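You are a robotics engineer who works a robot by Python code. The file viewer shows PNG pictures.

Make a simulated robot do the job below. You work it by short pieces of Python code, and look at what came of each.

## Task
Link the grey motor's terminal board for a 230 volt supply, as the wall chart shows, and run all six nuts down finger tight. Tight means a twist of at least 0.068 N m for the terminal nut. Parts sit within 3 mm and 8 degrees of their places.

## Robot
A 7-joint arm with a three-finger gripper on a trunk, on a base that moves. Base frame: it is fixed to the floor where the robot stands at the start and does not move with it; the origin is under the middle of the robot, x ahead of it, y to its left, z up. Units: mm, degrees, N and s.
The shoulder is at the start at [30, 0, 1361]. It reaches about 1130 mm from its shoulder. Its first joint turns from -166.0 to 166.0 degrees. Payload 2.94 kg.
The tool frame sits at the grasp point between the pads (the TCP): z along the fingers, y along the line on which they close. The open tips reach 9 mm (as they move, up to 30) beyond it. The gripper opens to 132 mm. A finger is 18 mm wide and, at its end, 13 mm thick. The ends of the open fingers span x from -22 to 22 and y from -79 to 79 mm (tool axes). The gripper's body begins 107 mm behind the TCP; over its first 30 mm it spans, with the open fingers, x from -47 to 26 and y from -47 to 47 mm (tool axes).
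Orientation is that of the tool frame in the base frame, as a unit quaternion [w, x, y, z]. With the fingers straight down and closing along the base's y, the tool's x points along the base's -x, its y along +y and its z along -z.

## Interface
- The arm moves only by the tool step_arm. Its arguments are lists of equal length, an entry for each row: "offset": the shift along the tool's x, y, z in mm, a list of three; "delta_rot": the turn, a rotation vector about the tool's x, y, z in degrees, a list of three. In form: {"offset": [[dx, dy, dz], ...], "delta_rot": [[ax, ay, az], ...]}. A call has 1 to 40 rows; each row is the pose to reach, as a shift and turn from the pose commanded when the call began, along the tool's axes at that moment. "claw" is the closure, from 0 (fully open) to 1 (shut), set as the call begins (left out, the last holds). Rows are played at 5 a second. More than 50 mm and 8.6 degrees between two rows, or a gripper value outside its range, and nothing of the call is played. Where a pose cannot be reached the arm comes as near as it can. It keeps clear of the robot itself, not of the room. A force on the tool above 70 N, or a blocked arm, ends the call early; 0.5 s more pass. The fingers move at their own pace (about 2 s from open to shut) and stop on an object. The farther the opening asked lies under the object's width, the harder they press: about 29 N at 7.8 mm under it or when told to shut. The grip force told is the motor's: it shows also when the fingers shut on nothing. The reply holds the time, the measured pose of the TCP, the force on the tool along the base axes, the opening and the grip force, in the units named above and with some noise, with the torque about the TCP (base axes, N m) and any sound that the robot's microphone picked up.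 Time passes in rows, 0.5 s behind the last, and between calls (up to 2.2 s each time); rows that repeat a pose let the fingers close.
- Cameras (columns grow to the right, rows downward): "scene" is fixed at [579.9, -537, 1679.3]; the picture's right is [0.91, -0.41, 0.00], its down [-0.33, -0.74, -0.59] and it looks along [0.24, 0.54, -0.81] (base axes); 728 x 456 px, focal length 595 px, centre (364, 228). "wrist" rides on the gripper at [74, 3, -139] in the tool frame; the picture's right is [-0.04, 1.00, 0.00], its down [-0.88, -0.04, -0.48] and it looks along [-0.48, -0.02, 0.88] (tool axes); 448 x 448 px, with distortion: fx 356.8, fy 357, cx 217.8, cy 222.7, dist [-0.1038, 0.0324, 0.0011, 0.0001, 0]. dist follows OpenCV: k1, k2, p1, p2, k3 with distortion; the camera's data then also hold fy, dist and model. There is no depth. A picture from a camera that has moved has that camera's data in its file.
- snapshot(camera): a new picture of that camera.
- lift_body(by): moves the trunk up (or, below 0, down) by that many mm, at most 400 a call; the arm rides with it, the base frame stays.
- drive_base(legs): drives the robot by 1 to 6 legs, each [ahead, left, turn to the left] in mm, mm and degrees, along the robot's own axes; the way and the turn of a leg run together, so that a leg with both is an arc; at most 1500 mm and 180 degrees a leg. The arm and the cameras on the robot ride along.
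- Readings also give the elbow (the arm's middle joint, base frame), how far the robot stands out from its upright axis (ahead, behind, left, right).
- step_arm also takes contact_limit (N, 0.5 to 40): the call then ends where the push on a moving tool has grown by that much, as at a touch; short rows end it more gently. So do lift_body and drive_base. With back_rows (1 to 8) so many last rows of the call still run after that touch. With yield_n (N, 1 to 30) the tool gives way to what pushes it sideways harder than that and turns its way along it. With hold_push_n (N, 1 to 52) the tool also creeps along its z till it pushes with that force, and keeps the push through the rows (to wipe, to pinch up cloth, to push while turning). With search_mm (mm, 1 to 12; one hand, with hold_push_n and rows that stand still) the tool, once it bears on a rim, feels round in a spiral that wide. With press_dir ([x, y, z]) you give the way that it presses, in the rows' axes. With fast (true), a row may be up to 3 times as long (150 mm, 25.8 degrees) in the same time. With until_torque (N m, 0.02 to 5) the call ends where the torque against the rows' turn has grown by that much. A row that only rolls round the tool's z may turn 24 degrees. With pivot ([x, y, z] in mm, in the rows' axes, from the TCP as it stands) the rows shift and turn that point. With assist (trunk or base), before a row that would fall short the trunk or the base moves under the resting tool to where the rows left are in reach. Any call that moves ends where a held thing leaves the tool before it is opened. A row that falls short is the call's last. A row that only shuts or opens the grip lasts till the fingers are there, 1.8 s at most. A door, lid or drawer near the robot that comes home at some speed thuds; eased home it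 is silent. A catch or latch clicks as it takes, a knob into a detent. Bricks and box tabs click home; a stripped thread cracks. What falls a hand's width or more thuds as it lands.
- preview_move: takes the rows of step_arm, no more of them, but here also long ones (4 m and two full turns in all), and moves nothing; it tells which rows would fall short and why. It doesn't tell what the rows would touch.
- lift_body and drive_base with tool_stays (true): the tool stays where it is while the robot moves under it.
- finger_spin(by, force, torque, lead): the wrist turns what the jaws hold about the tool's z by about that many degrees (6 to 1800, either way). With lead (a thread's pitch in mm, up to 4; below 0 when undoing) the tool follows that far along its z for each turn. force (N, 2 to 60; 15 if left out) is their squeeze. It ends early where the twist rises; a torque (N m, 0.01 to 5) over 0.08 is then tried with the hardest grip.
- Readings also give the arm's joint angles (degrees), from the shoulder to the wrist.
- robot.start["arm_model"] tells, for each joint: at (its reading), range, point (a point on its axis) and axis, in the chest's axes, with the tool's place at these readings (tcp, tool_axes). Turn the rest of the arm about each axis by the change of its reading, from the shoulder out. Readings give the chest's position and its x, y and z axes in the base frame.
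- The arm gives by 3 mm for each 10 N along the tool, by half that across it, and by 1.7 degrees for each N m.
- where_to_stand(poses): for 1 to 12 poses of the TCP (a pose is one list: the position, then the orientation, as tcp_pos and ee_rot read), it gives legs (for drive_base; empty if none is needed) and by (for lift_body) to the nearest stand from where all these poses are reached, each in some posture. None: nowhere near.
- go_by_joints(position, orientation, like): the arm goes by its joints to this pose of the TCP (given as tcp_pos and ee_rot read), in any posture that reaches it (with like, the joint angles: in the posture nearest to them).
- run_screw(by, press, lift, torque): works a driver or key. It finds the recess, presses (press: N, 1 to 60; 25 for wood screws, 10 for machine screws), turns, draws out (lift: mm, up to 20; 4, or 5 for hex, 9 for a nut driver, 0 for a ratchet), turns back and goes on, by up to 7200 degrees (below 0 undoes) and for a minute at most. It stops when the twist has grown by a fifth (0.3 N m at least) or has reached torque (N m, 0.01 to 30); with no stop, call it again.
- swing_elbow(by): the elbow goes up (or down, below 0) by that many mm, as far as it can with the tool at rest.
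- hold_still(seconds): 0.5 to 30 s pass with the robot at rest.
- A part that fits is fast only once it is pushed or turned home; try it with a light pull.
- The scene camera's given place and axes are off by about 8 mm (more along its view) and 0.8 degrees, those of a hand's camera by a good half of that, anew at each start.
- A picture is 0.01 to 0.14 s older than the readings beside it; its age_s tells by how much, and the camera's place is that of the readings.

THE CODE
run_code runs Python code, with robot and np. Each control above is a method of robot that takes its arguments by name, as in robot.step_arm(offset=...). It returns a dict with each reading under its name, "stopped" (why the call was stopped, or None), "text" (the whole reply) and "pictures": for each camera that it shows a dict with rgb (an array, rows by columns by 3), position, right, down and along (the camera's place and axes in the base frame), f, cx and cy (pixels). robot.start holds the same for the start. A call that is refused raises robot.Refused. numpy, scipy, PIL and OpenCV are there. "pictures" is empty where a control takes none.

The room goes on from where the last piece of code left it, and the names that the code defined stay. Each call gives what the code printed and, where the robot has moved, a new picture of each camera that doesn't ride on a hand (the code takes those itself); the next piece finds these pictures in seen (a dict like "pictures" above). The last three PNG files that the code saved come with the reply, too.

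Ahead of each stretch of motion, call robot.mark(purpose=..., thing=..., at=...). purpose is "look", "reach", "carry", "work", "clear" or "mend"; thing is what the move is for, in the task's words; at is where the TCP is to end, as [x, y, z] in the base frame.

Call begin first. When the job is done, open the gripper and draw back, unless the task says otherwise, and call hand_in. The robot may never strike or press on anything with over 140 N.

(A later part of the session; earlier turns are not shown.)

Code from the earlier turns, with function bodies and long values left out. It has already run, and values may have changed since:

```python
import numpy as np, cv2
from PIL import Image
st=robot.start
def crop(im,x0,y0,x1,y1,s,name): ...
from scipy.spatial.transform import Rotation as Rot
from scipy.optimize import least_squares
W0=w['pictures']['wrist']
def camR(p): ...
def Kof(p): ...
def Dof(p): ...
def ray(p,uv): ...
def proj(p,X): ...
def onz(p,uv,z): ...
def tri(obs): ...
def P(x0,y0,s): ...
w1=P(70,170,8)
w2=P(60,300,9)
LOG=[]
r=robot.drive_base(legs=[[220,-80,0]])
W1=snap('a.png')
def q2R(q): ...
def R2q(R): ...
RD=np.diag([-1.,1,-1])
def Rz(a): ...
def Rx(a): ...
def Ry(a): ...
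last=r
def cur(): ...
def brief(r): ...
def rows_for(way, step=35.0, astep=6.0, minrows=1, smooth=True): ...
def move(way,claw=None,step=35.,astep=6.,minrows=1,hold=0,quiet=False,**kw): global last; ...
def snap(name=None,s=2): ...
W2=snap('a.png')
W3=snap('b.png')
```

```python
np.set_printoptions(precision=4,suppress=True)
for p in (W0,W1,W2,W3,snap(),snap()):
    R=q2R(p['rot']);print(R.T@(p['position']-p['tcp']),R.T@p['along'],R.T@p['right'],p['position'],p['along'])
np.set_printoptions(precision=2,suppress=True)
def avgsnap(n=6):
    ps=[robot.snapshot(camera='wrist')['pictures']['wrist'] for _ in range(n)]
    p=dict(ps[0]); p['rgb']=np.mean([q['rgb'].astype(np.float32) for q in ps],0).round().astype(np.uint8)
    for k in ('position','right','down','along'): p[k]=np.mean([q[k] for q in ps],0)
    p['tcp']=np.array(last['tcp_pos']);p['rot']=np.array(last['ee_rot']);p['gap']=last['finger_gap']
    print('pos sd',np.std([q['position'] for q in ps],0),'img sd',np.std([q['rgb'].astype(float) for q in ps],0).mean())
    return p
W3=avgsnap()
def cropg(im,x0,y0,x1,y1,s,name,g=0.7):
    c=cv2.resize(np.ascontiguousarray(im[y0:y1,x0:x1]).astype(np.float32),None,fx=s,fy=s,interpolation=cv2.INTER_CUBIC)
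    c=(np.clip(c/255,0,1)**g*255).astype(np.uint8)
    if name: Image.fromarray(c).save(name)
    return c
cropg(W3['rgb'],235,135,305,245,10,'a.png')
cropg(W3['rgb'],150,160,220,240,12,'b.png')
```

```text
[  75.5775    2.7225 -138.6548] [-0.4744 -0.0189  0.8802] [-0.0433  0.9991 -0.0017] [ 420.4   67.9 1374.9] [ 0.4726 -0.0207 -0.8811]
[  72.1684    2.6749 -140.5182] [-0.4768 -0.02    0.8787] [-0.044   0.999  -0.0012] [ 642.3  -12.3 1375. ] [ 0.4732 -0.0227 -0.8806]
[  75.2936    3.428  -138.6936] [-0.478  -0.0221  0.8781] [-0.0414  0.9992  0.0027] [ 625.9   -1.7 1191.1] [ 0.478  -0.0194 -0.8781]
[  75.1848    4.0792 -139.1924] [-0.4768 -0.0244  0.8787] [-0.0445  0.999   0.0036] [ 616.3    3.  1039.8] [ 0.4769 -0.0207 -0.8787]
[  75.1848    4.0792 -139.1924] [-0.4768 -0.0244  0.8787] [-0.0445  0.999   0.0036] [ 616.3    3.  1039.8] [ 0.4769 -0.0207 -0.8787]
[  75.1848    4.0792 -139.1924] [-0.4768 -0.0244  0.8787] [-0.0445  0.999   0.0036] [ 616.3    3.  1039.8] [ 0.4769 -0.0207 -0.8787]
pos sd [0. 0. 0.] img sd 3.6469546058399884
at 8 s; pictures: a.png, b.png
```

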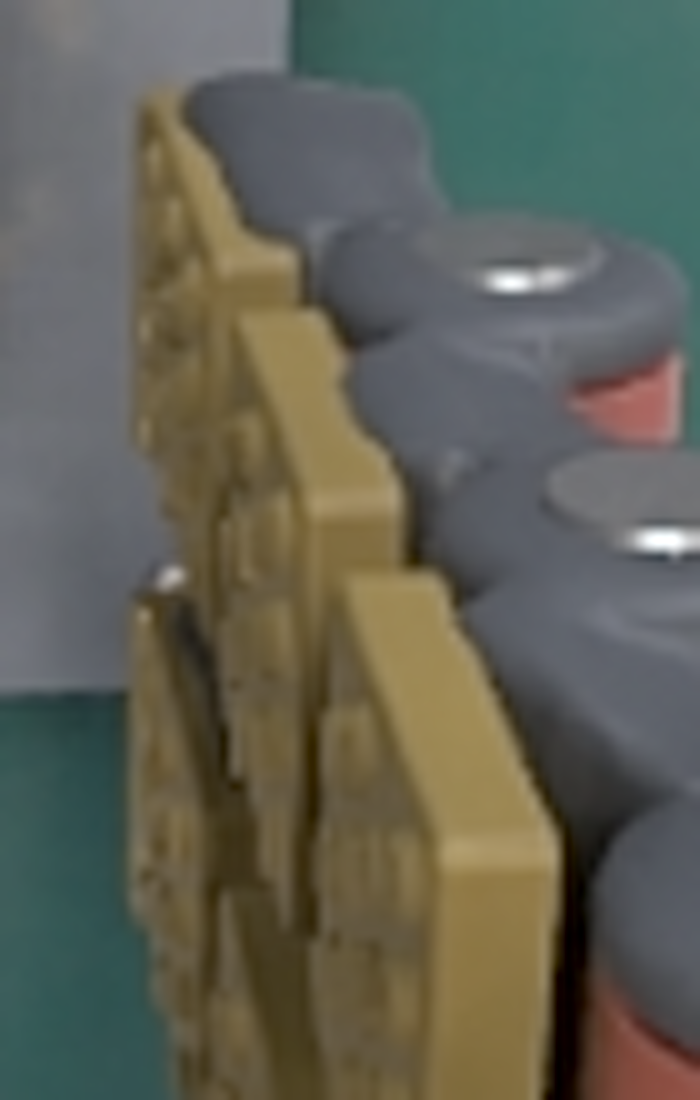

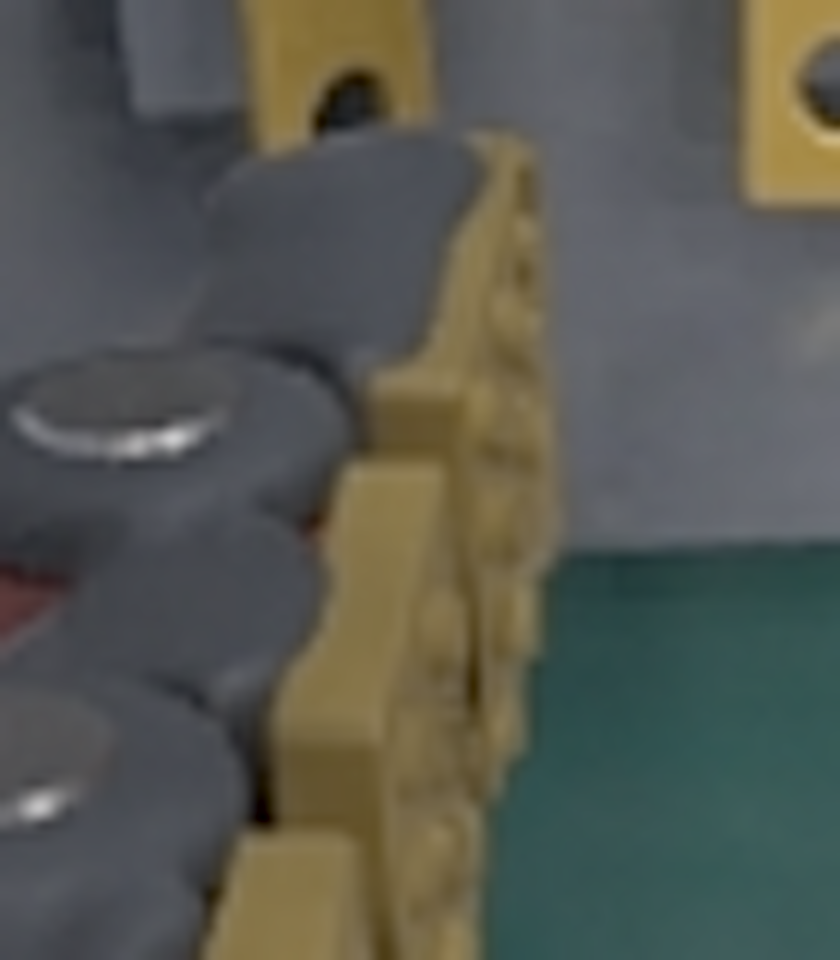

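```python
from scipy import ndimage as ndi
def yel(im):
    f=im.astype(np.float32); return (f[...,0]+f[...,1])/2-f[...,2]
def ynorm(im):
    f=im.astype(np.float32); return ((f[...,0]+f[...,1])/2-f[...,2])/(f.mean(-1)+15)
def holec(p,uv,rad,show=None,ch=None):
    # centre of a dark/non-yellow hole near uv, by radial edges + ellipse fit
    Y=yel(p['rgb']) if ch is None else ch
    c=np.array(uv,float)
    for it in range(4):
        an=np.linspace(0,2*np.pi,36,endpoint=False); rs=np.linspace(0,rad*1.6,40)
        pts=[]
        for a in an:
            v=ndi.map_coordinates(Y,[c[1]+rs*np.sin(a),c[0]+rs*np.cos(a)],order=1)
            lo=v[:10].min();hi=v.max();th=(lo+min(hi,np.percentile(v,85)))/2
            k=np.argmax(v>th)
            if k==0: continue
            rr=rs[k-1]+(th-v[k-1])/(v[k]-v[k-1]+1e-9)*(rs[1]-rs[0]); pts.append(c+rr*np.array([np.cos(a),np.sin(a)]))
        pts=np.array(pts,np.float32)
        if len(pts)<12: return None
        e=cv2.fitEllipse(pts); c=np.array(e[0])
    return c,e[1]
man={ # pixel in the doubled pictures
'W0':{'A1':w1(936,198),'A2':w1(939,310),'C1':w1(578,237),'C2':w1(593,347),'B1':w1(793,205),'B2':w1(801,316),'n1':w1(425,228),'n2':w1(349,353),'n3':w1(287,249),'wing':(263.7,215.5),'h1':(246.3,292),'h2':(311,289.5)},
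}
h=lambda x,y:((x+.5)/2-.5,(y+.5)/2-.5)
man['W1']={k:h(*v) for k,v in {'A1':(458,127),'A2':(457,164),'C1':(351,141),'C2':(355,178),'B1':(414,133),'B2':(416,168),'n1':(307,140),'n2':(282,183),'n3':(265,148),'n4':(200,181),'n5':(159,190),'n6':(157,151),'wing':(632,190),'h1':(584,390),'h3':(655,384)}.items()}
man['W2']={k:h(*v) for k,v in {'A1':(449,175),'A2':(447,226),'C1':(299,193),'C2':(305,244),'B1':(387,181),'B2':(390,232),'n1':(236,190),'n2':(205,249),'n3':(180,202),'n4':(95,245),'n5':(40,258),'n6':(33,206),'wing':(688,260),'h1':(808,508)}.items()}
man['W3']={k:h(*v) for k,v in {'A1':(444,261),'A2':(442,334),'C1':(221,288),'C2':(233,358),'B1':(351,268),'n1':(130,283),'n2':(92,362),'n3':(49,298),'wing':(786,377)}.items()}
V={'W0':W0,'W1':W1,'W2':W2,'W3':W3}
obs=[]
for vn,d in man.items():
    p=V[vn]
    for k,uv in d.items():
        dist=np.linalg.norm(p['position']-np.array([700,-50,790]))
        rad={'wing':4.5,'h1':8,'h2':8,'h3':7}.get(k,3.2)*357/dist
        o=holec(p,uv,rad)
        if o is None: print('fail',vn,k);continue
        print(vn,k,np.array(o[0])-uv,np.array(o[1])*dist/357)
        obs.append((vn,k,o[0]))
```

```text
W0 A1 [-0.02 -0.02] [4.87 5.5 ]
W0 A2 [ 0.01 -0.38] [4.53 4.94]
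W0 C1 [-0.07 -0.06] [4.53 5.17]
W0 C2 [ 0.12 -0.4 ] [4.7  5.16]
W0 B1 [-0.69  0.18] [3.51 5.11]
W0 B2 [-0.15 -0.28] [3.54 5.46]
W0 n1 [-0.4  -0.21] [1.94 2.77]
W0 n2 [ 0.14 -0.74] [0.91 1.  ]
W0 n3 [-0.32  0.14] [1.72 2.1 ]
W0 wing [-0.08  0.07] [6.39 7.59]
W0 h1 [-0.13  0.23] [14.25 15.48]
W0 h2 [-0.17 -0.17] [15.37 17.55]
W1 A1 [-0.21  0.18] [5.52 5.76]
W1 A2 [-0.06  0.22] [5.22 5.43]
W1 C1 [0.08 0.08] [5.21 5.76]
W1 C2 [-0.16 -0.19] [5.05 5.54]
W1 B1 [-0.42 -0.56] [3.58 5.95]
W1 B2 [-0.28  0.41] [3.73 5.68]
W1 n1 [-0.22 -0.15] [2.98 3.75]
W1 n2 [-0.16 -0.04] [2.88 3.66]
W1 n3 [-0.16 -0.14] [3.89 3.99]
W1 n4 [-0.33 -0.13] [3.46 3.98]
W1 n5 [-0.56 -0.05] [3.14 3.85]
W1 n6 [-0.49 -0.16] [3.48 3.59]
W1 wing [0.12 0.32] [8.01 8.29]
W1 h1 [-0.43 -1.41] [ 9.25 14.76]
W1 h3 [-0.22  0.02] [10.2  11.78]
W2 A1 [-0.39 -0.03] [5.91 5.96]
W2 A2 [-0.   -0.18] [5.66 5.75]
W2 C1 [0.1  0.06] [5.53 5.94]
W2 C2 [-0.08 -0.36] [5.49 5.67]
W2 B1 [-0.53 -0.28] [4.19 5.78]
W2 B2 [-0.22 -0.64] [4.04 6.13]
W2 n1 [0.35 0.47] [3.6 4.6]
W2 n2 [-0.37  0.2 ] [4.37 4.92]
W2 n3 [-0.39 -0.37] [3.98 4.92]
W2 n4 [-1.21  0.53] [3.96 5.2 ]
W2 n5 [-1.05  0.26] [3.72 4.57]
W2 n6 [-0.84 -0.07] [4.18 4.78]
W2 wing [-0.12  0.39] [8.18 9.11]
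W2 h1 [-0.31 -0.01] [15.42 19.22]
W3 A1 [-0.31 -0.15] [6.47 6.69]
W3 A2 [-0.02 -0.33] [5.9  6.41]
W3 C1 [ 0.1 -0.3] [5.67 6.63]
W3 C2 [ 0.13 -0.37] [5.47 6.28]
W3 B1 [-0.33  0.05] [4.57 6.18]
W3 n1 [-0.75  0.  ] [4.66 5.12]
W3 n2 [-1.16  1.19] [4.44 4.81]
W3 n3 [-0.86  0.21] [4.69 5.17]
W3 wing [ 1.19 -0.21] [7.6  9.36]
at 8 s; pictures: none, as the robot has not moved
```

```python
good=[o for o in obs if o[1] in ('A1','A2','C1','C2','B1','B2','wing') or (o[0]=='W1' and o[1] in('n1','n2','n3'))]
good=[o for o in good if o[1][0]!='n']
# add stud tips W0/W1/W2 later
def corr(p,dr,dt=np.zeros(3)):
    R=camR(p); Rn=Rot.from_rotvec(np.radians(dr)).as_matrix()@R
    q=dict(p); q['right'],q['down'],q['along']=Rn; q['position']=np.array(p['position'])+R.T@dt
    return q
names=sorted({o[1] for o in good})
for use in (['W0','W1','W2','W3'],['W0','W2','W3'],['W1','W2','W3']):
    g=[o for o in good if o[0] in use]
    X0=np.array([tri([(V[v],uv) for v,k,uv in g if k==n])[0] for n in names])
    def res(x):
        Vc={v:corr(V[v],x[:3]) for v in V}; X=x[3:].reshape(-1,3)
        return np.r_[np.concatenate([proj(Vc[v],X[names.index(k)])[0]-uv for v,k,uv in g]),x[:3]/0.5*0.2]
    s=least_squares(res,np.r_[np.zeros(3),X0.ravel()],loss='soft_l1',f_scale=0.3)
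    print(use,s.x[:3],np.sqrt(np.mean(s.fun**2)))
    for n,X in zip(names,s.x[3:].reshape(-1,3)): print('  ',n,X)
    if len(use)==4:
        for (v,k,uv),e in zip(g,s.fun[:-3].reshape(-1,2)): print(v,k,e,end='; ')
        print()
```

```text
['W0', 'W1', 'W2', 'W3'] [ 0.02 -0.46  0.66] 0.3721179793861647
   A1 [681.63   3.92 775.54]
   A2 [710.21   2.73 774.88]
   B1 [684.35 -31.29 771.71]
   B2 [712.59 -30.79 770.01]
   C1 [688.51 -80.21 776.98]
   C2 [716.54 -79.63 777.87]
   wing [733.1  146.66 771.17]
W0 A1 [ 0.09 -0.01]; W0 A2 [0.14 0.25]; W0 C1 [-0.27  0.27]; W0 C2 [-0.22  0.62]; W0 B1 [-0.09 -0.  ]; W0 B2 [ 0.14 -0.09]; W0 wing [-0.11  0.54]; W1 A1 [ 0.2  -0.61]; W1 A2 [ 0.14 -0.27]; W1 C1 [ 0.03 -0.81]; W1 C2 [-0.05 -0.66]; W1 B1 [ 0.07 -0.46]; W1 B2 [ 0.04 -0.6 ]; W1 wing [ 0.39 -1.01]; W2 A1 [-0.07  0.69]; W2 A2 [-0.06  0.99]; W2 C1 [-0.23  0.57]; W2 C2 [-0.14  0.43]; W2 B1 [-0.14  0.85]; W2 B2 [-0.12  0.43]; W2 wing [0.13 0.34]; W3 A1 [-0.07 -0.05]; W3 A2 [-0.08 -0.22]; W3 C1 [ 0.25 -0.14]; W3 C2 [ 0.24 -0.17]; W3 B1 [ 0.09 -0.07]; W3 wing [-0.19 -0.14]; 
['W0', 'W2', 'W3'] [ 0.19 -0.42  0.62] 0.08386104906673125
   A1 [681.34   3.78 780.33]
   A2 [709.24   2.58 780.38]
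   B1 [683.83 -30.87 777.13]
   B2 [712.09 -30.56 775.77]
   C1 [688.46 -79.57 780.27]
   C2 [716.8  -79.53 779.51]
   wing [733.78 146.16 772.21]
['W1', 'W2', 'W3'] [-0.33 -0.3   0.25] 0.29430163415504673
   A1 [677.88   3.82 783.98]
   A2 [705.47   2.46 783.62]
   B1 [680.32 -30.5  779.74]
   B2 [710.02 -30.96 765.82]
   C1 [684.97 -79.13 781.28]
   C2 [712.53 -78.78 782.01]
   wing [731.94 145.66 771.95]
at 8 s; pictures: none, as the robot has not moved
```

```python
DR=np.array([0.19,-0.42,0.62])
fa=P(235,135,10); fb=P(150,160,12)
tipobs=[((22,1),fa(138,92)),((4,1),fa(137,452)),((-4,1),fa(134,598)),((-22,1),fa(130,908)),((9,-1),fb(538,137)),((-9,-1),fb(562,548))]
# nominal camera in tool frame
al=np.array([-0.4775,-0.0213,0.8784]); ri=np.array([-0.0433,0.9990,0.0007])
ri=ri-al*(ri@al)/(al@al); ri/=np.linalg.norm(ri); al/=np.linalg.norm(al); dn=np.cross(al,ri)
print(ri,dn,al)
NOMR=np.array([ri,dn,al]); NOMP=np.array([75.3,3.3,-138.9])
camT=dict(W3); camT['right'],camT['down'],camT['along']=NOMR; camT['position']=NOMP
camTc=corr(camT,DR)
def res(x):
    return np.concatenate([proj(camTc,[a+x[0],b*x[3]+x[1],x[2]])[0]-uv for (a,b),uv in tipobs])
s=least_squares(res,[0,0,30,13.25]);print(s.x,s.fun)
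def res(x):
    return np.concatenate([proj(camTc,[a*x[3]+x[0],b*13.25+x[1],x[2]])[0]-uv for (a,b),uv in tipobs])
s=least_squares(res,[0,0,30,1]);print(s.x,s.fun)
for z in (24,28,32):
    print(z,[onz(camTc,uv,z)[:2] for _,uv in tipobs])
```

```text
[-0.04  1.    0.  ] [-0.88 -0.04 -0.48] [-0.48 -0.02  0.88]
[ 5.42  3.21 24.58 13.08] [ 0.05 -0.02 -0.14 -0.28  0.01 -0.    0.08  0.32 -0.07  0.44  0.07 -0.46]
[ 4.51  3.21 26.72  1.01] [ 0.05 -0.02 -0.14 -0.28  0.01 -0.    0.08  0.32 -0.07  0.44  0.07 -0.46]
24 [array([27.58, 16.22]), array([ 9.51, 16.31]), array([ 1.68, 16.23]), array([-16.06,  16.19]), array([14.86, -9.78]), array([-3.56, -9.88])]
28 [array([26.41, 16.53]), array([ 7.89, 16.63]), array([-0.13, 16.55]), array([-18.3 ,  16.51]), array([ 13.38, -10.1 ]), array([ -5.49, -10.2 ])]
32 [array([25.24, 16.85]), array([ 6.28, 16.95]), array([-1.93, 16.87]), array([-20.54,  16.83]), array([ 11.89, -10.42]), array([ -7.43, -10.52])]
at 8 s; pictures: none, as the robot has not moved
```

```python
CAMP=NOMP-np.array([5.0,3.2,0.0]); TIP=25.6
def toolpose(p):
    R=camR(p).T@NOMR; return np.array(p['position'])-R@NOMP,R
def cal(p):
    t,R=toolpose(p); q=corr(p,DR); q['position']=t+R@CAMP; return q
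def incam(p):
    q=dict(p); q['right'],q['down'],q['along']=NOMR; q=corr(q,DR); q['position']=CAMP.copy(); return q
def G(mm): return float(1-mm/132.1)
POSE=None
def avgsnap(n=4):
    global POSE
    ps=[robot.snapshot(camera='wrist')['pictures']['wrist'] for _ in range(n)]
    p=dict(ps[0]); p['rgb']=np.mean([q['rgb'].astype(np.float32) for q in ps],0).round().astype(np.uint8)
    p['tcp']=np.array(last['tcp_pos']);p['rot']=np.array(last['ee_rot']);p['gap']=last['finger_gap']
    t,R=toolpose(p); POSE=(id(last),t,R); LOG.append(p)
    print('tool from cam',t,'rot',np.degrees(Rot.from_matrix(R@RD.T).as_rotvec()),'| read-cam',p['tcp']-t,np.degrees(Rot.from_matrix(q2R(p['rot'])@R.T).as_rotvec()))
    return p
def cur():
    if POSE is not None and POSE[0]==id(last): return POSE[1].copy(),POSE[2].copy()
    return np.array(last['tcp_pos'],float), q2R(last['ee_rot'])
W3=avgsnap()
robot.mark(purpose='reach',thing='first link',at=[700.3,0,805])
move([([700.3,0,820],Rz(-2.46)@RD)],claw=G(22),step=25)
W4=avgsnap()
crop(W4['rgb'],0,0,448,448,2,'a.png')
cropg(W4['rgb'],130,110,310,250,6,'b.png');
```

```text
tool from cam [691.51  -0.21 900.85] rot [-0.05  0.04  0.16] | read-cam [-0.01 -0.29 -0.25] [ 0.16 -0.04  0.07]
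t 9.4 tcp [699.9, -1.7, 818.2] q [0.0, 0.024, 1.0, -0.002] F [0.1, 0.2, 0.7] T [-0.01, -0.01, 0.05] gap 22.4 gf 0.0 stop None
    joints allow a turn about the tool's z of: [320.0, -340.0]
tool from cam [701.13  -1.9  819.3 ] rot [-0.16  0.17 -2.84] | read-cam [-1.23  0.2  -1.1 ] [-0.08 -0.16  0.09]
at 9 s; pictures: scene, a.png, b.png
```

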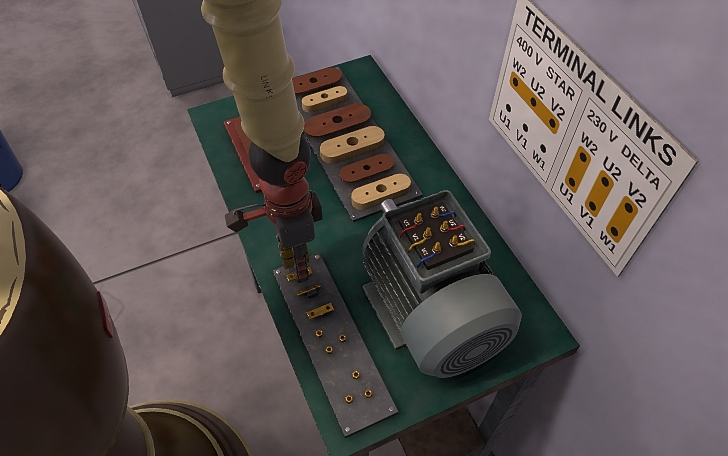

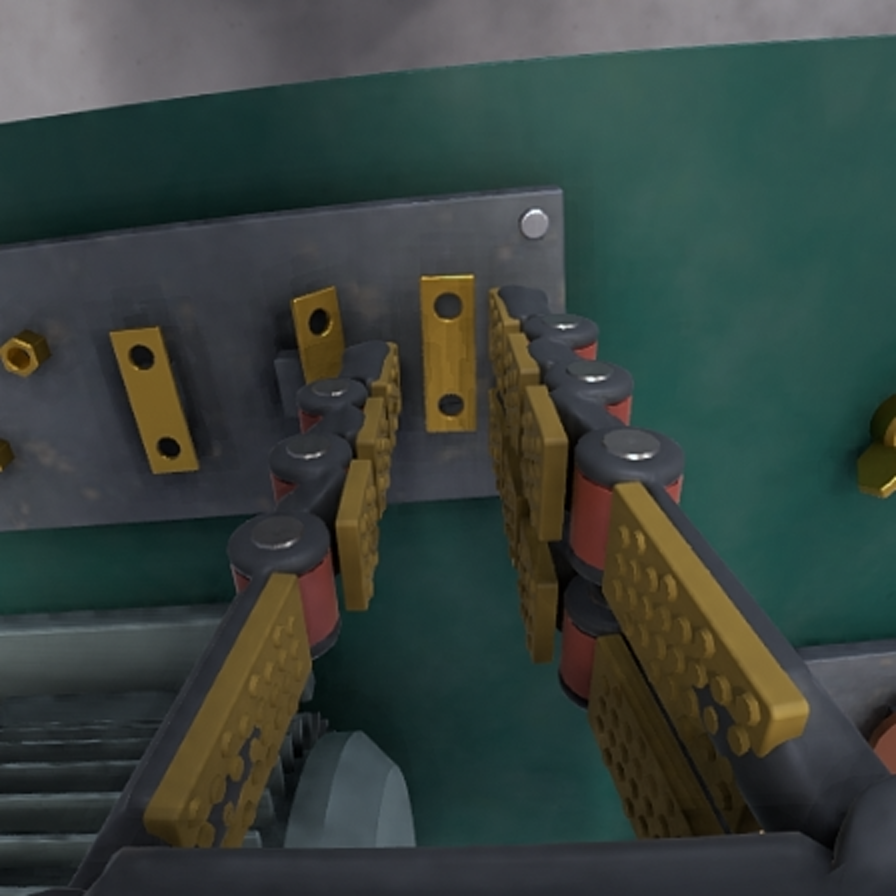

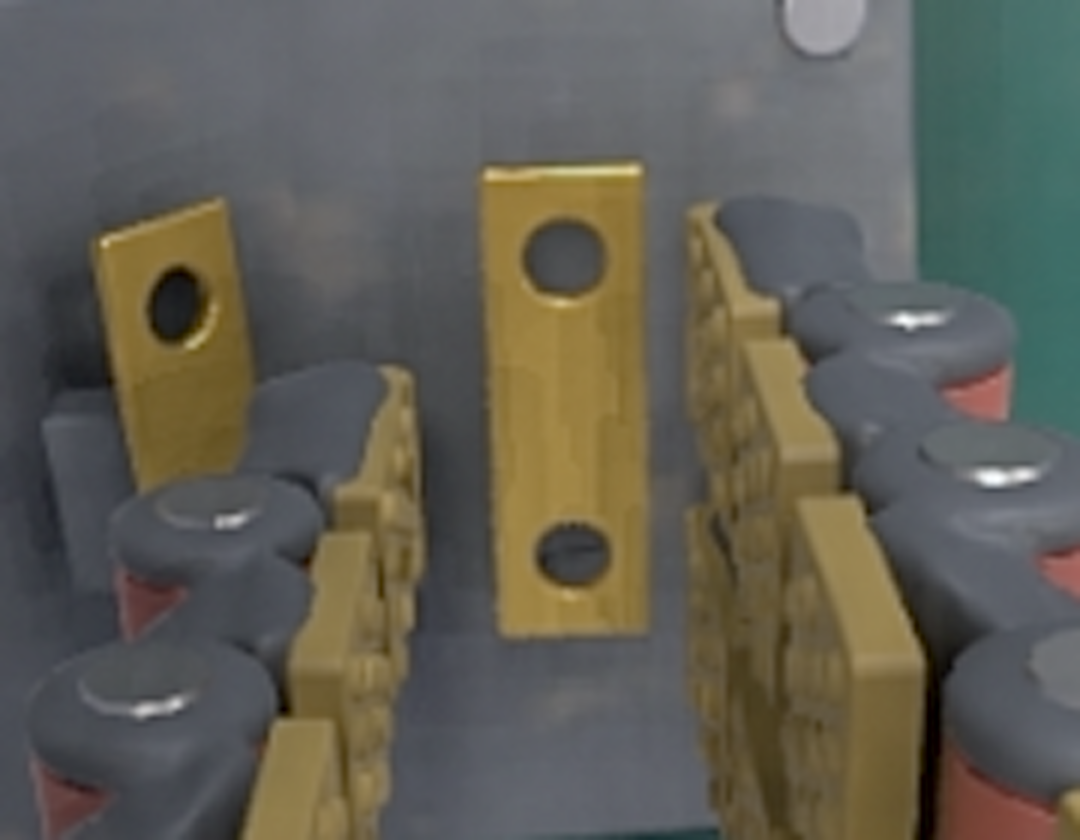

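```python
V['W3']=W3;V['W4']=W4
for k,v in {'A1':(448,305),'A2':(450,405),'C1':(141,356),'C2':(169,447),'B1':(319,320)}.items():
    o=holec(W4,h(*v),6.0); good.append(('W4',k,o[0])); print(k,o)
def scr(p,uv,rad):
    g=-p['rgb'].astype(np.float32).mean(-1); return holec(p,uv,rad,ch=g)
for vn,v,rad in (('W4',(535,223),7),('W3',(506,206),5),('W2',(490,139),3.3),('W0',(399,366),2)):
    o=scr(V[vn],h(*v),rad); print(vn,o); good.append((vn,'scr1',o[0]))
def BA(g,verbose=True):
    names=sorted({o[1] for o in g})
    X0=np.array([tri([(cal(V[v]),uv) for v,k,uv in g if k==n])[0] for n in names])
    def res(x):
        Vc={v:corr(cal(V[v]),x[:3]) for v in V}; X=x[3:].reshape(-1,3)
        return np.r_[np.concatenate([proj(Vc[v],X[names.index(k)])[0]-uv for v,k,uv in g]),x[:3]/0.5*0.2]
    s=least_squares(res,np.r_[np.zeros(3),X0.ravel()],loss='soft_l1',f_scale=0.3)
    print(s.x[:3],np.sqrt(np.mean(s.fun**2)))
    for n,X in zip(names,s.x[3:].reshape(-1,3)): print('  ',n,X)
    if verbose:
        for (v,k,uv),e in zip(g,s.fun[:-3].reshape(-1,2)): print(v,k,e,end='; ')
        print()
    return dict(zip(names,s.x[3:].reshape(-1,3)))
X=BA([o for o in good if o[0]!='W1'])
c4=P(130,110,6); C4=cal(W4)
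cs=[onz(C4,c4(*u),781.2) for u in ((482,172),(644,167),(650,635),(499,638))];print(np.array(cs))
print([np.linalg.norm(cs[i]-cs[(i+1)%4]) for i in range(4)])
for nm,prs in {'traycorner':[('W4',h(563,188)),('W3',h(528,183)),('W2',h(504,124)),('W0',w1(1072,72))],
 'blockB':[('W4',c4(44,418)),('W3',P(90,105,6)(413,255)),('W2',h(365,199))],
 'Bhigh':[('W4',c4(93,243)),('W3',P(90,105,6)(460,122)),('W2',h(375,169))],
 'Blow':[('W4',c4(224,199)),('W3',P(90,105,6)(548,104)),('W2',h(396,166))]}.items():
    print(nm,tri([(cal(V[v]),uv) for v,uv in prs]))
```

```text
A1 (array([223.54, 152.46]), (12.508338928222656, 13.234387397766113))
A2 (array([224.92, 201.8 ]), (10.673428535461426, 12.400734901428223))
C1 (array([ 70.68, 177.93]), (10.395831108093262, 12.944830894470215))
C2 (array([ 83.95, 223.23]), (9.000118255615234, 12.087618827819824))
B1 (array([158.65, 160.27]), (9.16719913482666, 12.480093955993652))
W4 (array([267.08, 111.05]), (13.03545093536377, 14.76137924194336))
W3 (array([253.28, 102.4 ]), (9.051199913024902, 10.83240032196045))
W2 (array([244.81,  69.05]), (5.964611053466797, 6.995745658874512))
W0 (array([199.49, 183.13]), (3.718437433242798, 4.004872798919678))
[0.09 0.05 0.07] 0.2522473214116535
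   A1 [686.57   0.01 782.91]
   A2 [714.1   -1.2  783.25]
   B1 [689.06 -34.3  779.67]
   B2 [717.38 -34.19 777.82]
   C1 [693.83 -82.82 782.2 ]
   C2 [721.74 -82.64 782.08]
   scr1 [669.21  23.6  773.62]
   wing [738.97 142.23 772.94]
W0 A1 [-0.    0.01]; W0 A2 [-0.03  0.1 ]; W0 C1 [ 0.14 -0.02]; W0 C2 [0.1  0.11]; W0 B1 [0.07 0.  ]; W0 B2 [0.13 0.03]; W0 wing [-0.05 -0.16]; W2 A1 [ 0.05 -0.17]; W2 A2 [ 0.03 -0.18]; W2 C1 [ 0.09 -0.14]; W2 C2 [ 0.03 -0.26]; W2 B1 [ 0.19 -0.13]; W2 B2 [-0.08 -0.02]; W2 wing [ 0.3  -0.18]; W3 A1 [-0.33  0.71]; W3 A2 [-0.38  0.51]; W3 C1 [-0.21  0.53]; W3 C2 [-0.23  0.4 ]; W3 B1 [-0.25  0.59]; W3 wing [-0.14  0.2 ]; W4 A1 [ 0.14 -0.15]; W4 A2 [ 0.18 -0.17]; W4 C1 [ 0.04 -0.14]; W4 C2 [ 0.09 -0.12]; W4 B1 [ 0.03 -0.15]; W4 scr1 [ 0.16 -0.31]; W3 scr1 [-0.36  0.94]; W2 scr1 [0.15 0.05]; W0 scr1 [-0.24 -0.05]; 
[[678.95  -6.16 781.2 ]
 [679.59   7.43 781.2 ]
 [723.81   5.53 781.2 ]
 [723.02  -8.53 781.2 ]]
[np.float64(13.60131920016253), np.float64(44.26055851138971), np.float64(14.086258887236648), np.float64(44.132728222233624)]
traycorner (array([661.53,  32.11, 768.4 ]), [0.39, 0.38, 0.12, 0.22])
blockB (array([697.3 , -46.31, 782.69]), [0.31, 0.37, 0.58])
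Bhigh (array([681.51, -39.37, 782.45]), [0.45, 0.79, 0.36])
Blow (array([681.04, -28.84, 775.31]), [0.29, 0.59, 0.78])
at 9 s; pictures: none, as the robot has not moved
```

```python
def link_in_tool(p,uv1,uv2,rad=6.,up=None,pitch=28.):
    c=incam(p); o1=holec(p,uv1,rad); o2=holec(p,uv2,rad)
    z=30.
    for i in range(10):
        a=onz(c,o1[0],z); b=onz(c,o2[0],z); z=CAMP[2]+(z-CAMP[2])*pitch/np.linalg.norm(a-b)
    d=a-b
    return (a+b)/2,np.degrees(np.arctan2(d[1],d[0])),o1[0],o2[0]
m,yaw,_,_=link_in_tool(W4,h(448,305),h(450,405));print(m,yaw)
t,R=cur()
print('link world',t+R@m)
tgt=t+R@(m-np.array([0,0,TIP-3.0]))
Rt=R@Rz(yaw)
print(tgt)
move([(tgt,Rt)],step=8,contact_limit=5)
W5=avgsnap()
cropg(W5['rgb'],150,120,290,250,7,'a.png');
```

```text
[ 0.24  1.5  38.03] -0.2268985466000443
link world [700.86  -0.49 781.27]
[700.92  -0.43 803.87]
t 11.1 tcp [698.9, -1.2, 803.7] q [0.0, 0.023, 1.0, -0.002] F [-0.2, 0.0, -0.4] T [-0.05, 0.01, 0.01] gap 22.4 gf 0.0 stop None
    joints allow a turn about the tool's z of: [320.0, -340.0]
tool from cam [700.65  -0.91 804.21] rot [-0.25  0.17 -2.67] | read-cam [-1.75 -0.29 -0.51] [ 0.02 -0.17  0.04]
at 11 s; pictures: scene, a.png
```

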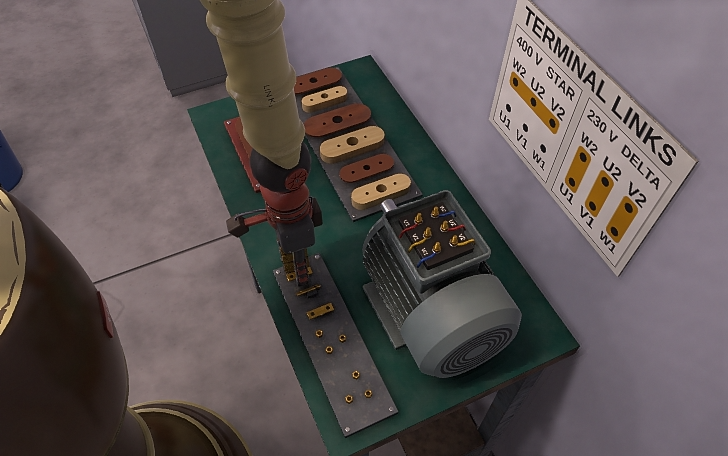

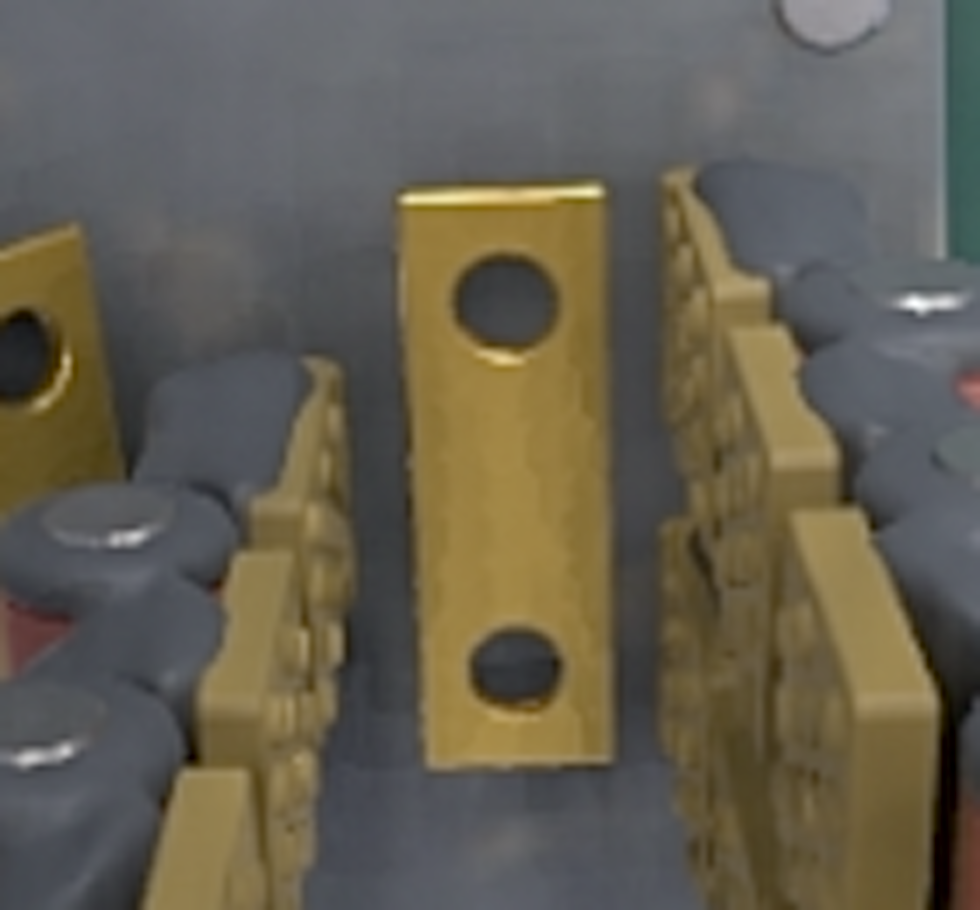

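```python
c5=P(150,120,7)
m,yaw,u1,u2=link_in_tool(W5,c5(505,302),c5(516,667),6.5);print(m,yaw)
t,R=cur();print('link world',t+R@m)
def grip(claw,n=1,**kw):
    global last
    last=robot.step_arm(offset=[[0,0,0]]*n,delta_rot=[[0,0,0]]*n,claw=claw,**kw);brief(last);return last
grip(G(8))
W6=avgsnap()
cropg(W6['rgb'],150,120,290,250,7,'a.png');
print(link_in_tool(W6,u1,u2,6.5))
```

```text
[-0.03  0.39 23.24] -0.06986818540722713
link world [700.63  -0.63 780.97]
t 12.1 tcp [699.0, -1.7, 803.3] q [0.001, 0.025, 1.0, 0.0] F [1.5, -5.2, -0.1] T [-0.16, -0.05, 0.01] gap 13.9 gf 18.2 stop None
    mean force: [0.55, -1.28, -0.29] | joints allow a turn about the tool's z of: [320.0, -340.0]
tool from cam [701.23  -2.39 804.68] rot [-0.01  0.09 -2.8 ] | read-cam [-2.23  0.69 -1.38] [ 0.   -0.21 -0.06]
(array([ 0.61, -0.09, 22.17]), np.float64(0.028694652176932876), array([220.79, 162.04]), array([222.22, 214.62]))
at 12 s; pictures: scene, a.png
```

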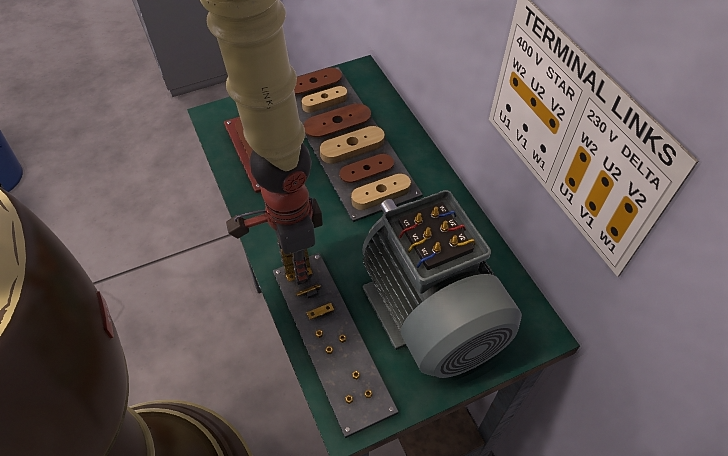

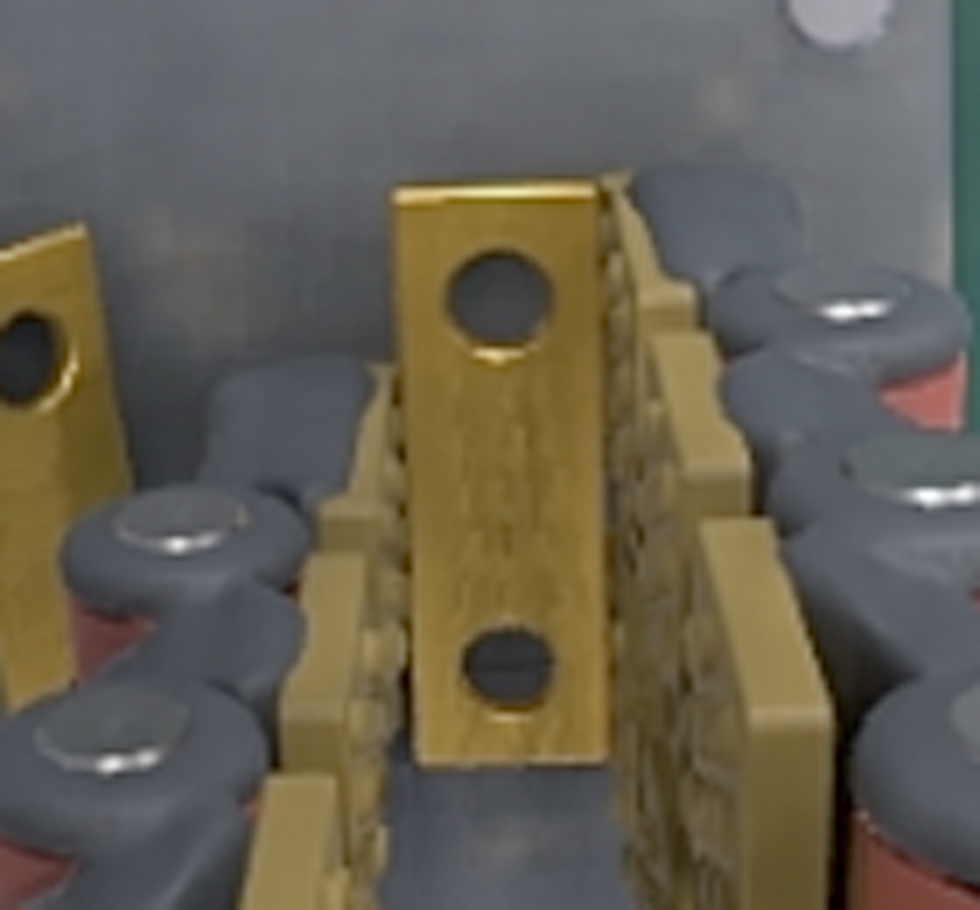

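```python
cropg(W1['rgb'],85,185,200,275,9,'a.png')
cropg(W2['rgb'],10,280,180,395,6,'b.png');
```

```text
at 12 s; pictures: a.png, b.png
```

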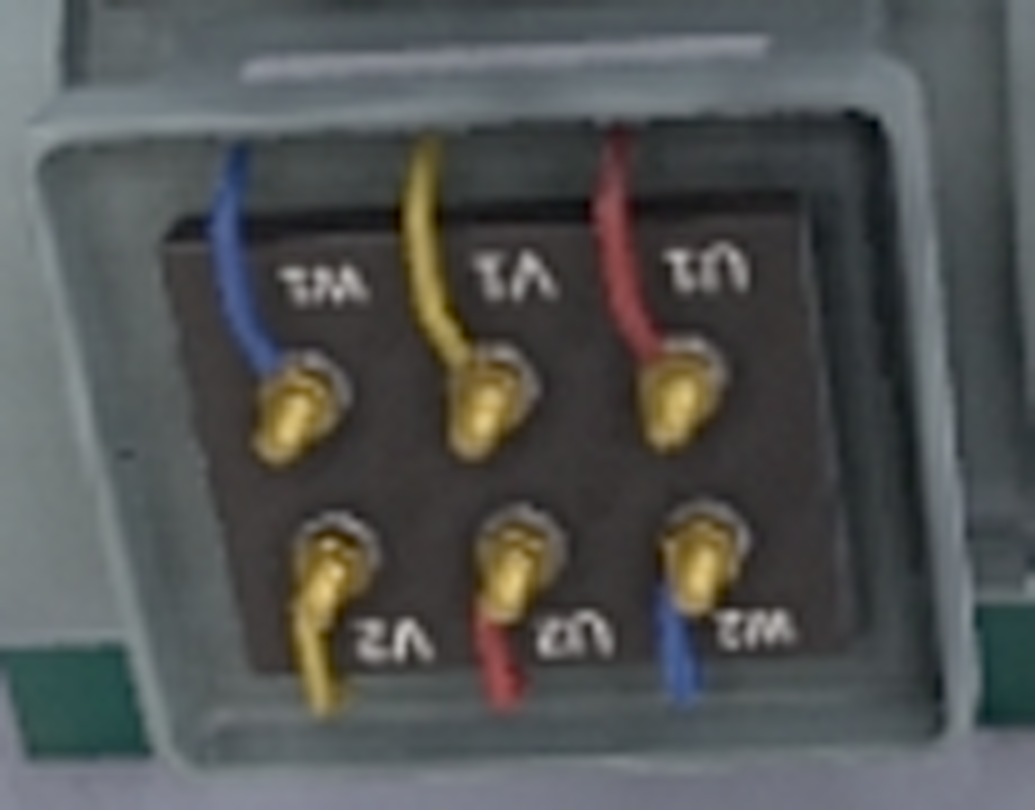

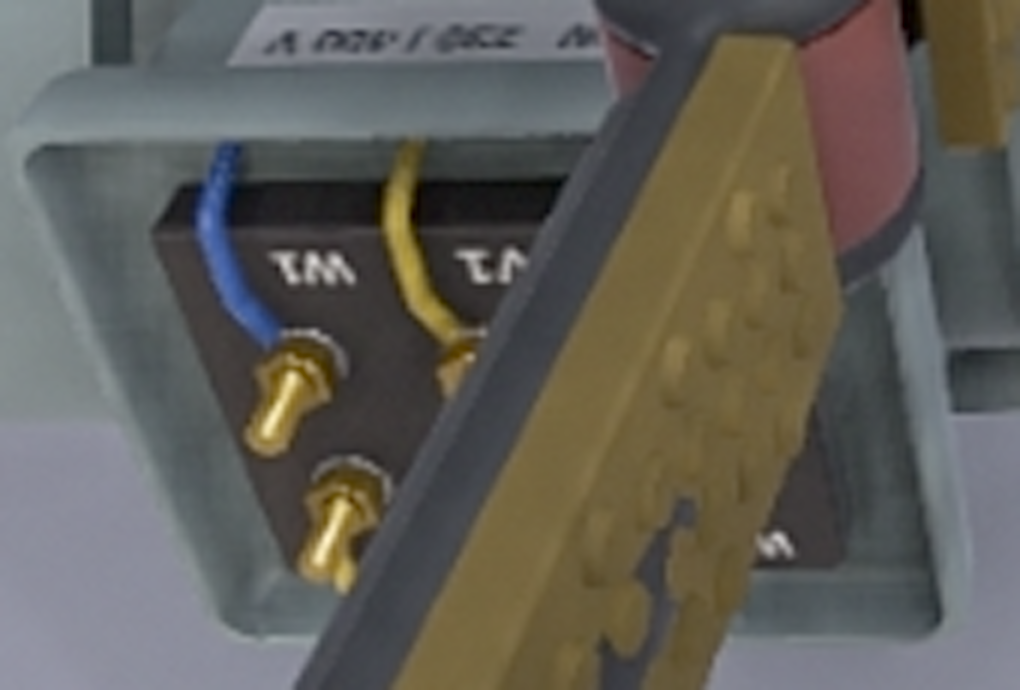

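```python
a1=P(85,185,9); a2=P(10,280,6)
D={'W1':[(W0,w2(277,485)),(W1,a1(277,445)),(W2,a2(265,438))],
'V2':[(W0,w2(312,592)),(W1,a1(314,608)),(W2,a2(316,567))],
'U1':[(W0,w2(583,483)),(W1,a1(664,432))],'V1':[(W0,w2(430,485)),(W1,a1(470,440))],
'board':[(W0,w2(180,318)),(W1,a1(163,243)),(W2,a2(152,232))],
'board2':[(W0,w2(752,585)),(W1,a1(855,630)),(W2,a2(845,562))],
'rim':[(W0,w2(78,243)),(W1,a1(35,140)),(W2,a2(20,140))],
'rim2':[(W0,w2(848,645)),(W1,a1(965,735)),(W2,a2(955,625))]}
for k,v in D.items(): print(k,tri([(cal(p),uv) for p,uv in v]))
```

```text
W1 (array([ 873.83, -155.67,  979.27]), [0.22, 0.11, 0.28])
V2 (array([ 900.81, -154.49,  980.77]), [0.14, 0.16, 0.25])
U1 (array([873.96, -99.36, 978.68]), [0.06, 0.06])
V1 (array([ 874.37, -127.5 ,  978.7 ]), [0.09, 0.09])
board (array([ 848.96, -173.  ,  962.6 ]), [0.12, 0.47, 0.35])
board2 (array([916.41, -76.81, 966.64]), [0.36, 0.09, 0.32])
rim (array([ 832.84, -189.37,  960.37]), [0.37, 0.33, 0.52])
rim2 (array([940.29, -62.18, 961.09]), [0.2, 0.26, 0.11])
at 12 s; pictures: none, as the robot has not moved
```

```python
robot.mark(purpose='carry',thing='first link onto studs V1 and U2',at=[887.5,-127,995])
move([([701,-2,835],None),([735,-30,975],RD),([820,-90,1045],RD),([887.5,-127,1040],RD)],step=38)
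W7=avgsnap()
crop(W7['rgb'],0,0,448,448,2,'a.png')
cropg(W7['rgb'],130,90,310,250,6,'b.png');
print(link_in_tool(W7,u1,u2,6.5))
```

```text
t 15.3 tcp [883.9, -124.5, 1039.9] q [0.004, -0.002, 1.0, 0.0] F [0.0, 0.5, 0.0] T [-0.01, -0.02, 0.05] gap 13.9 gf 17.6 stop None
    joints allow a turn about the tool's z of: [170.0, -160.0]
tool from cam [ 884.59 -123.63 1040.27] rot [ 0.02 -0.28  0.33] | read-cam [-0.69 -0.87 -0.37] [-0.02 -0.18 -0.1 ]
(array([ 0.68, -0.15, 21.63]), np.float64(0.04782046444566547), array([220.68, 162.29]), array([222.1, 215. ]))
at 15 s; pictures: scene, a.png, b.png
```

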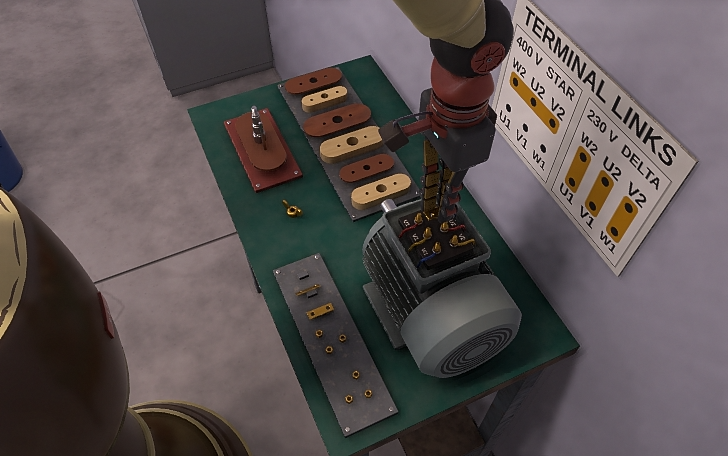

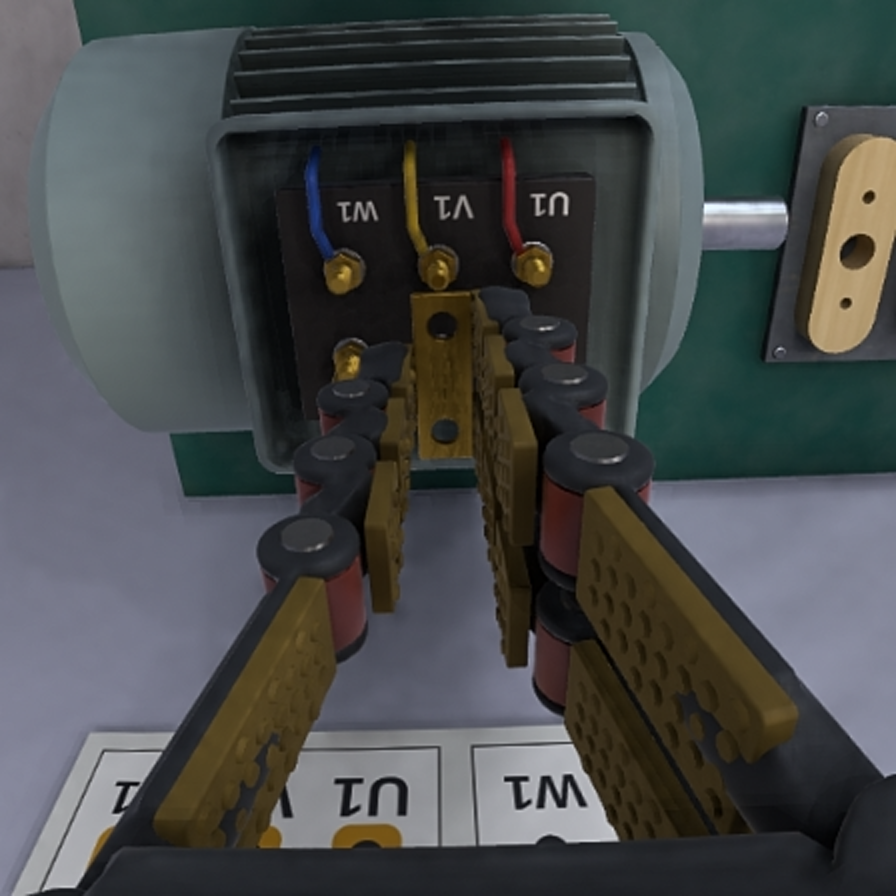

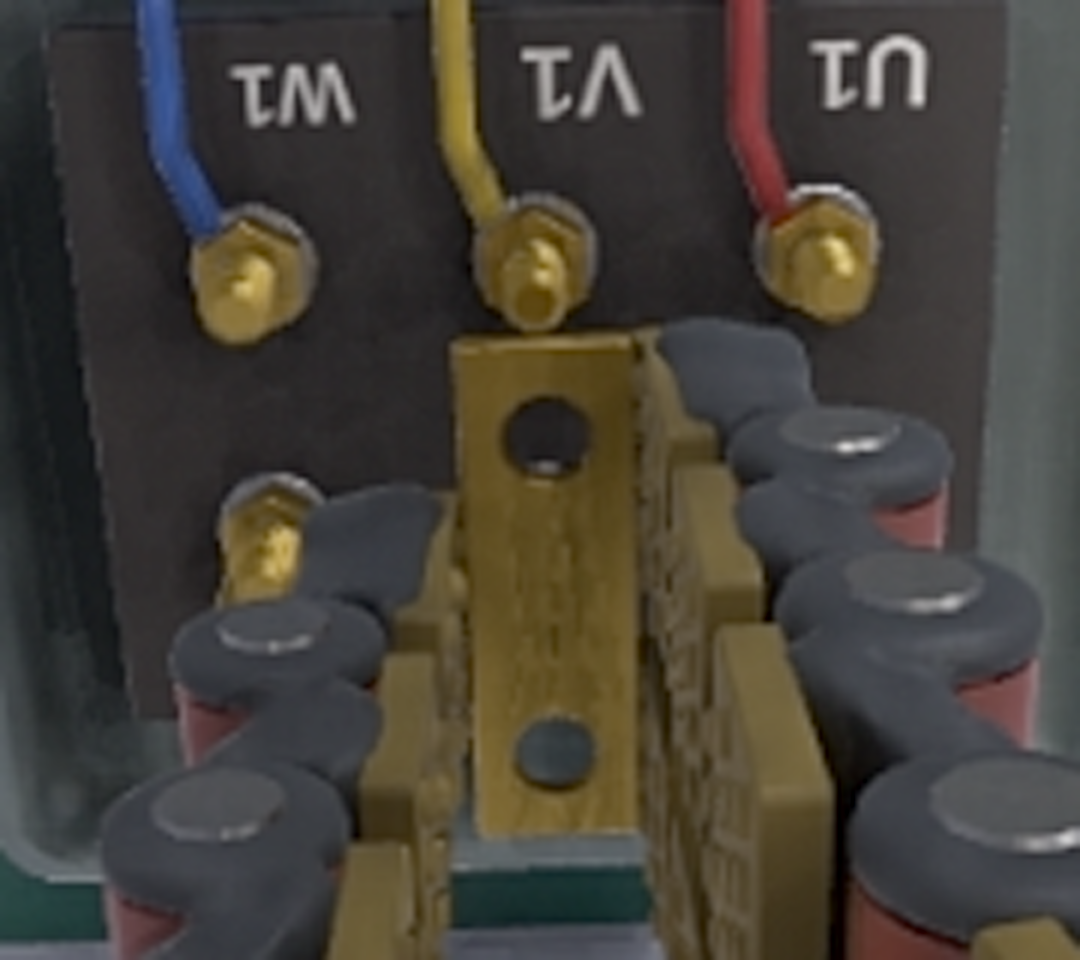

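```python
W7b=avgsnap(10)
a=[cropg(W7b['rgb'],x-14,116,x+14,152,14,None) for x in (172,219,266)]
Image.fromarray(np.hstack(a)).save('a.png')
cropg(seen['scene']['rgb'],390,190,490,275,10,'b.png');
```

```text
tool from cam [ 884.59 -123.63 1040.27] rot [ 0.02 -0.28  0.33] | read-cam [-0.69 -0.87 -0.37] [-0.02 -0.18 -0.1 ]
at 15 s; pictures: a.png, b.png
```

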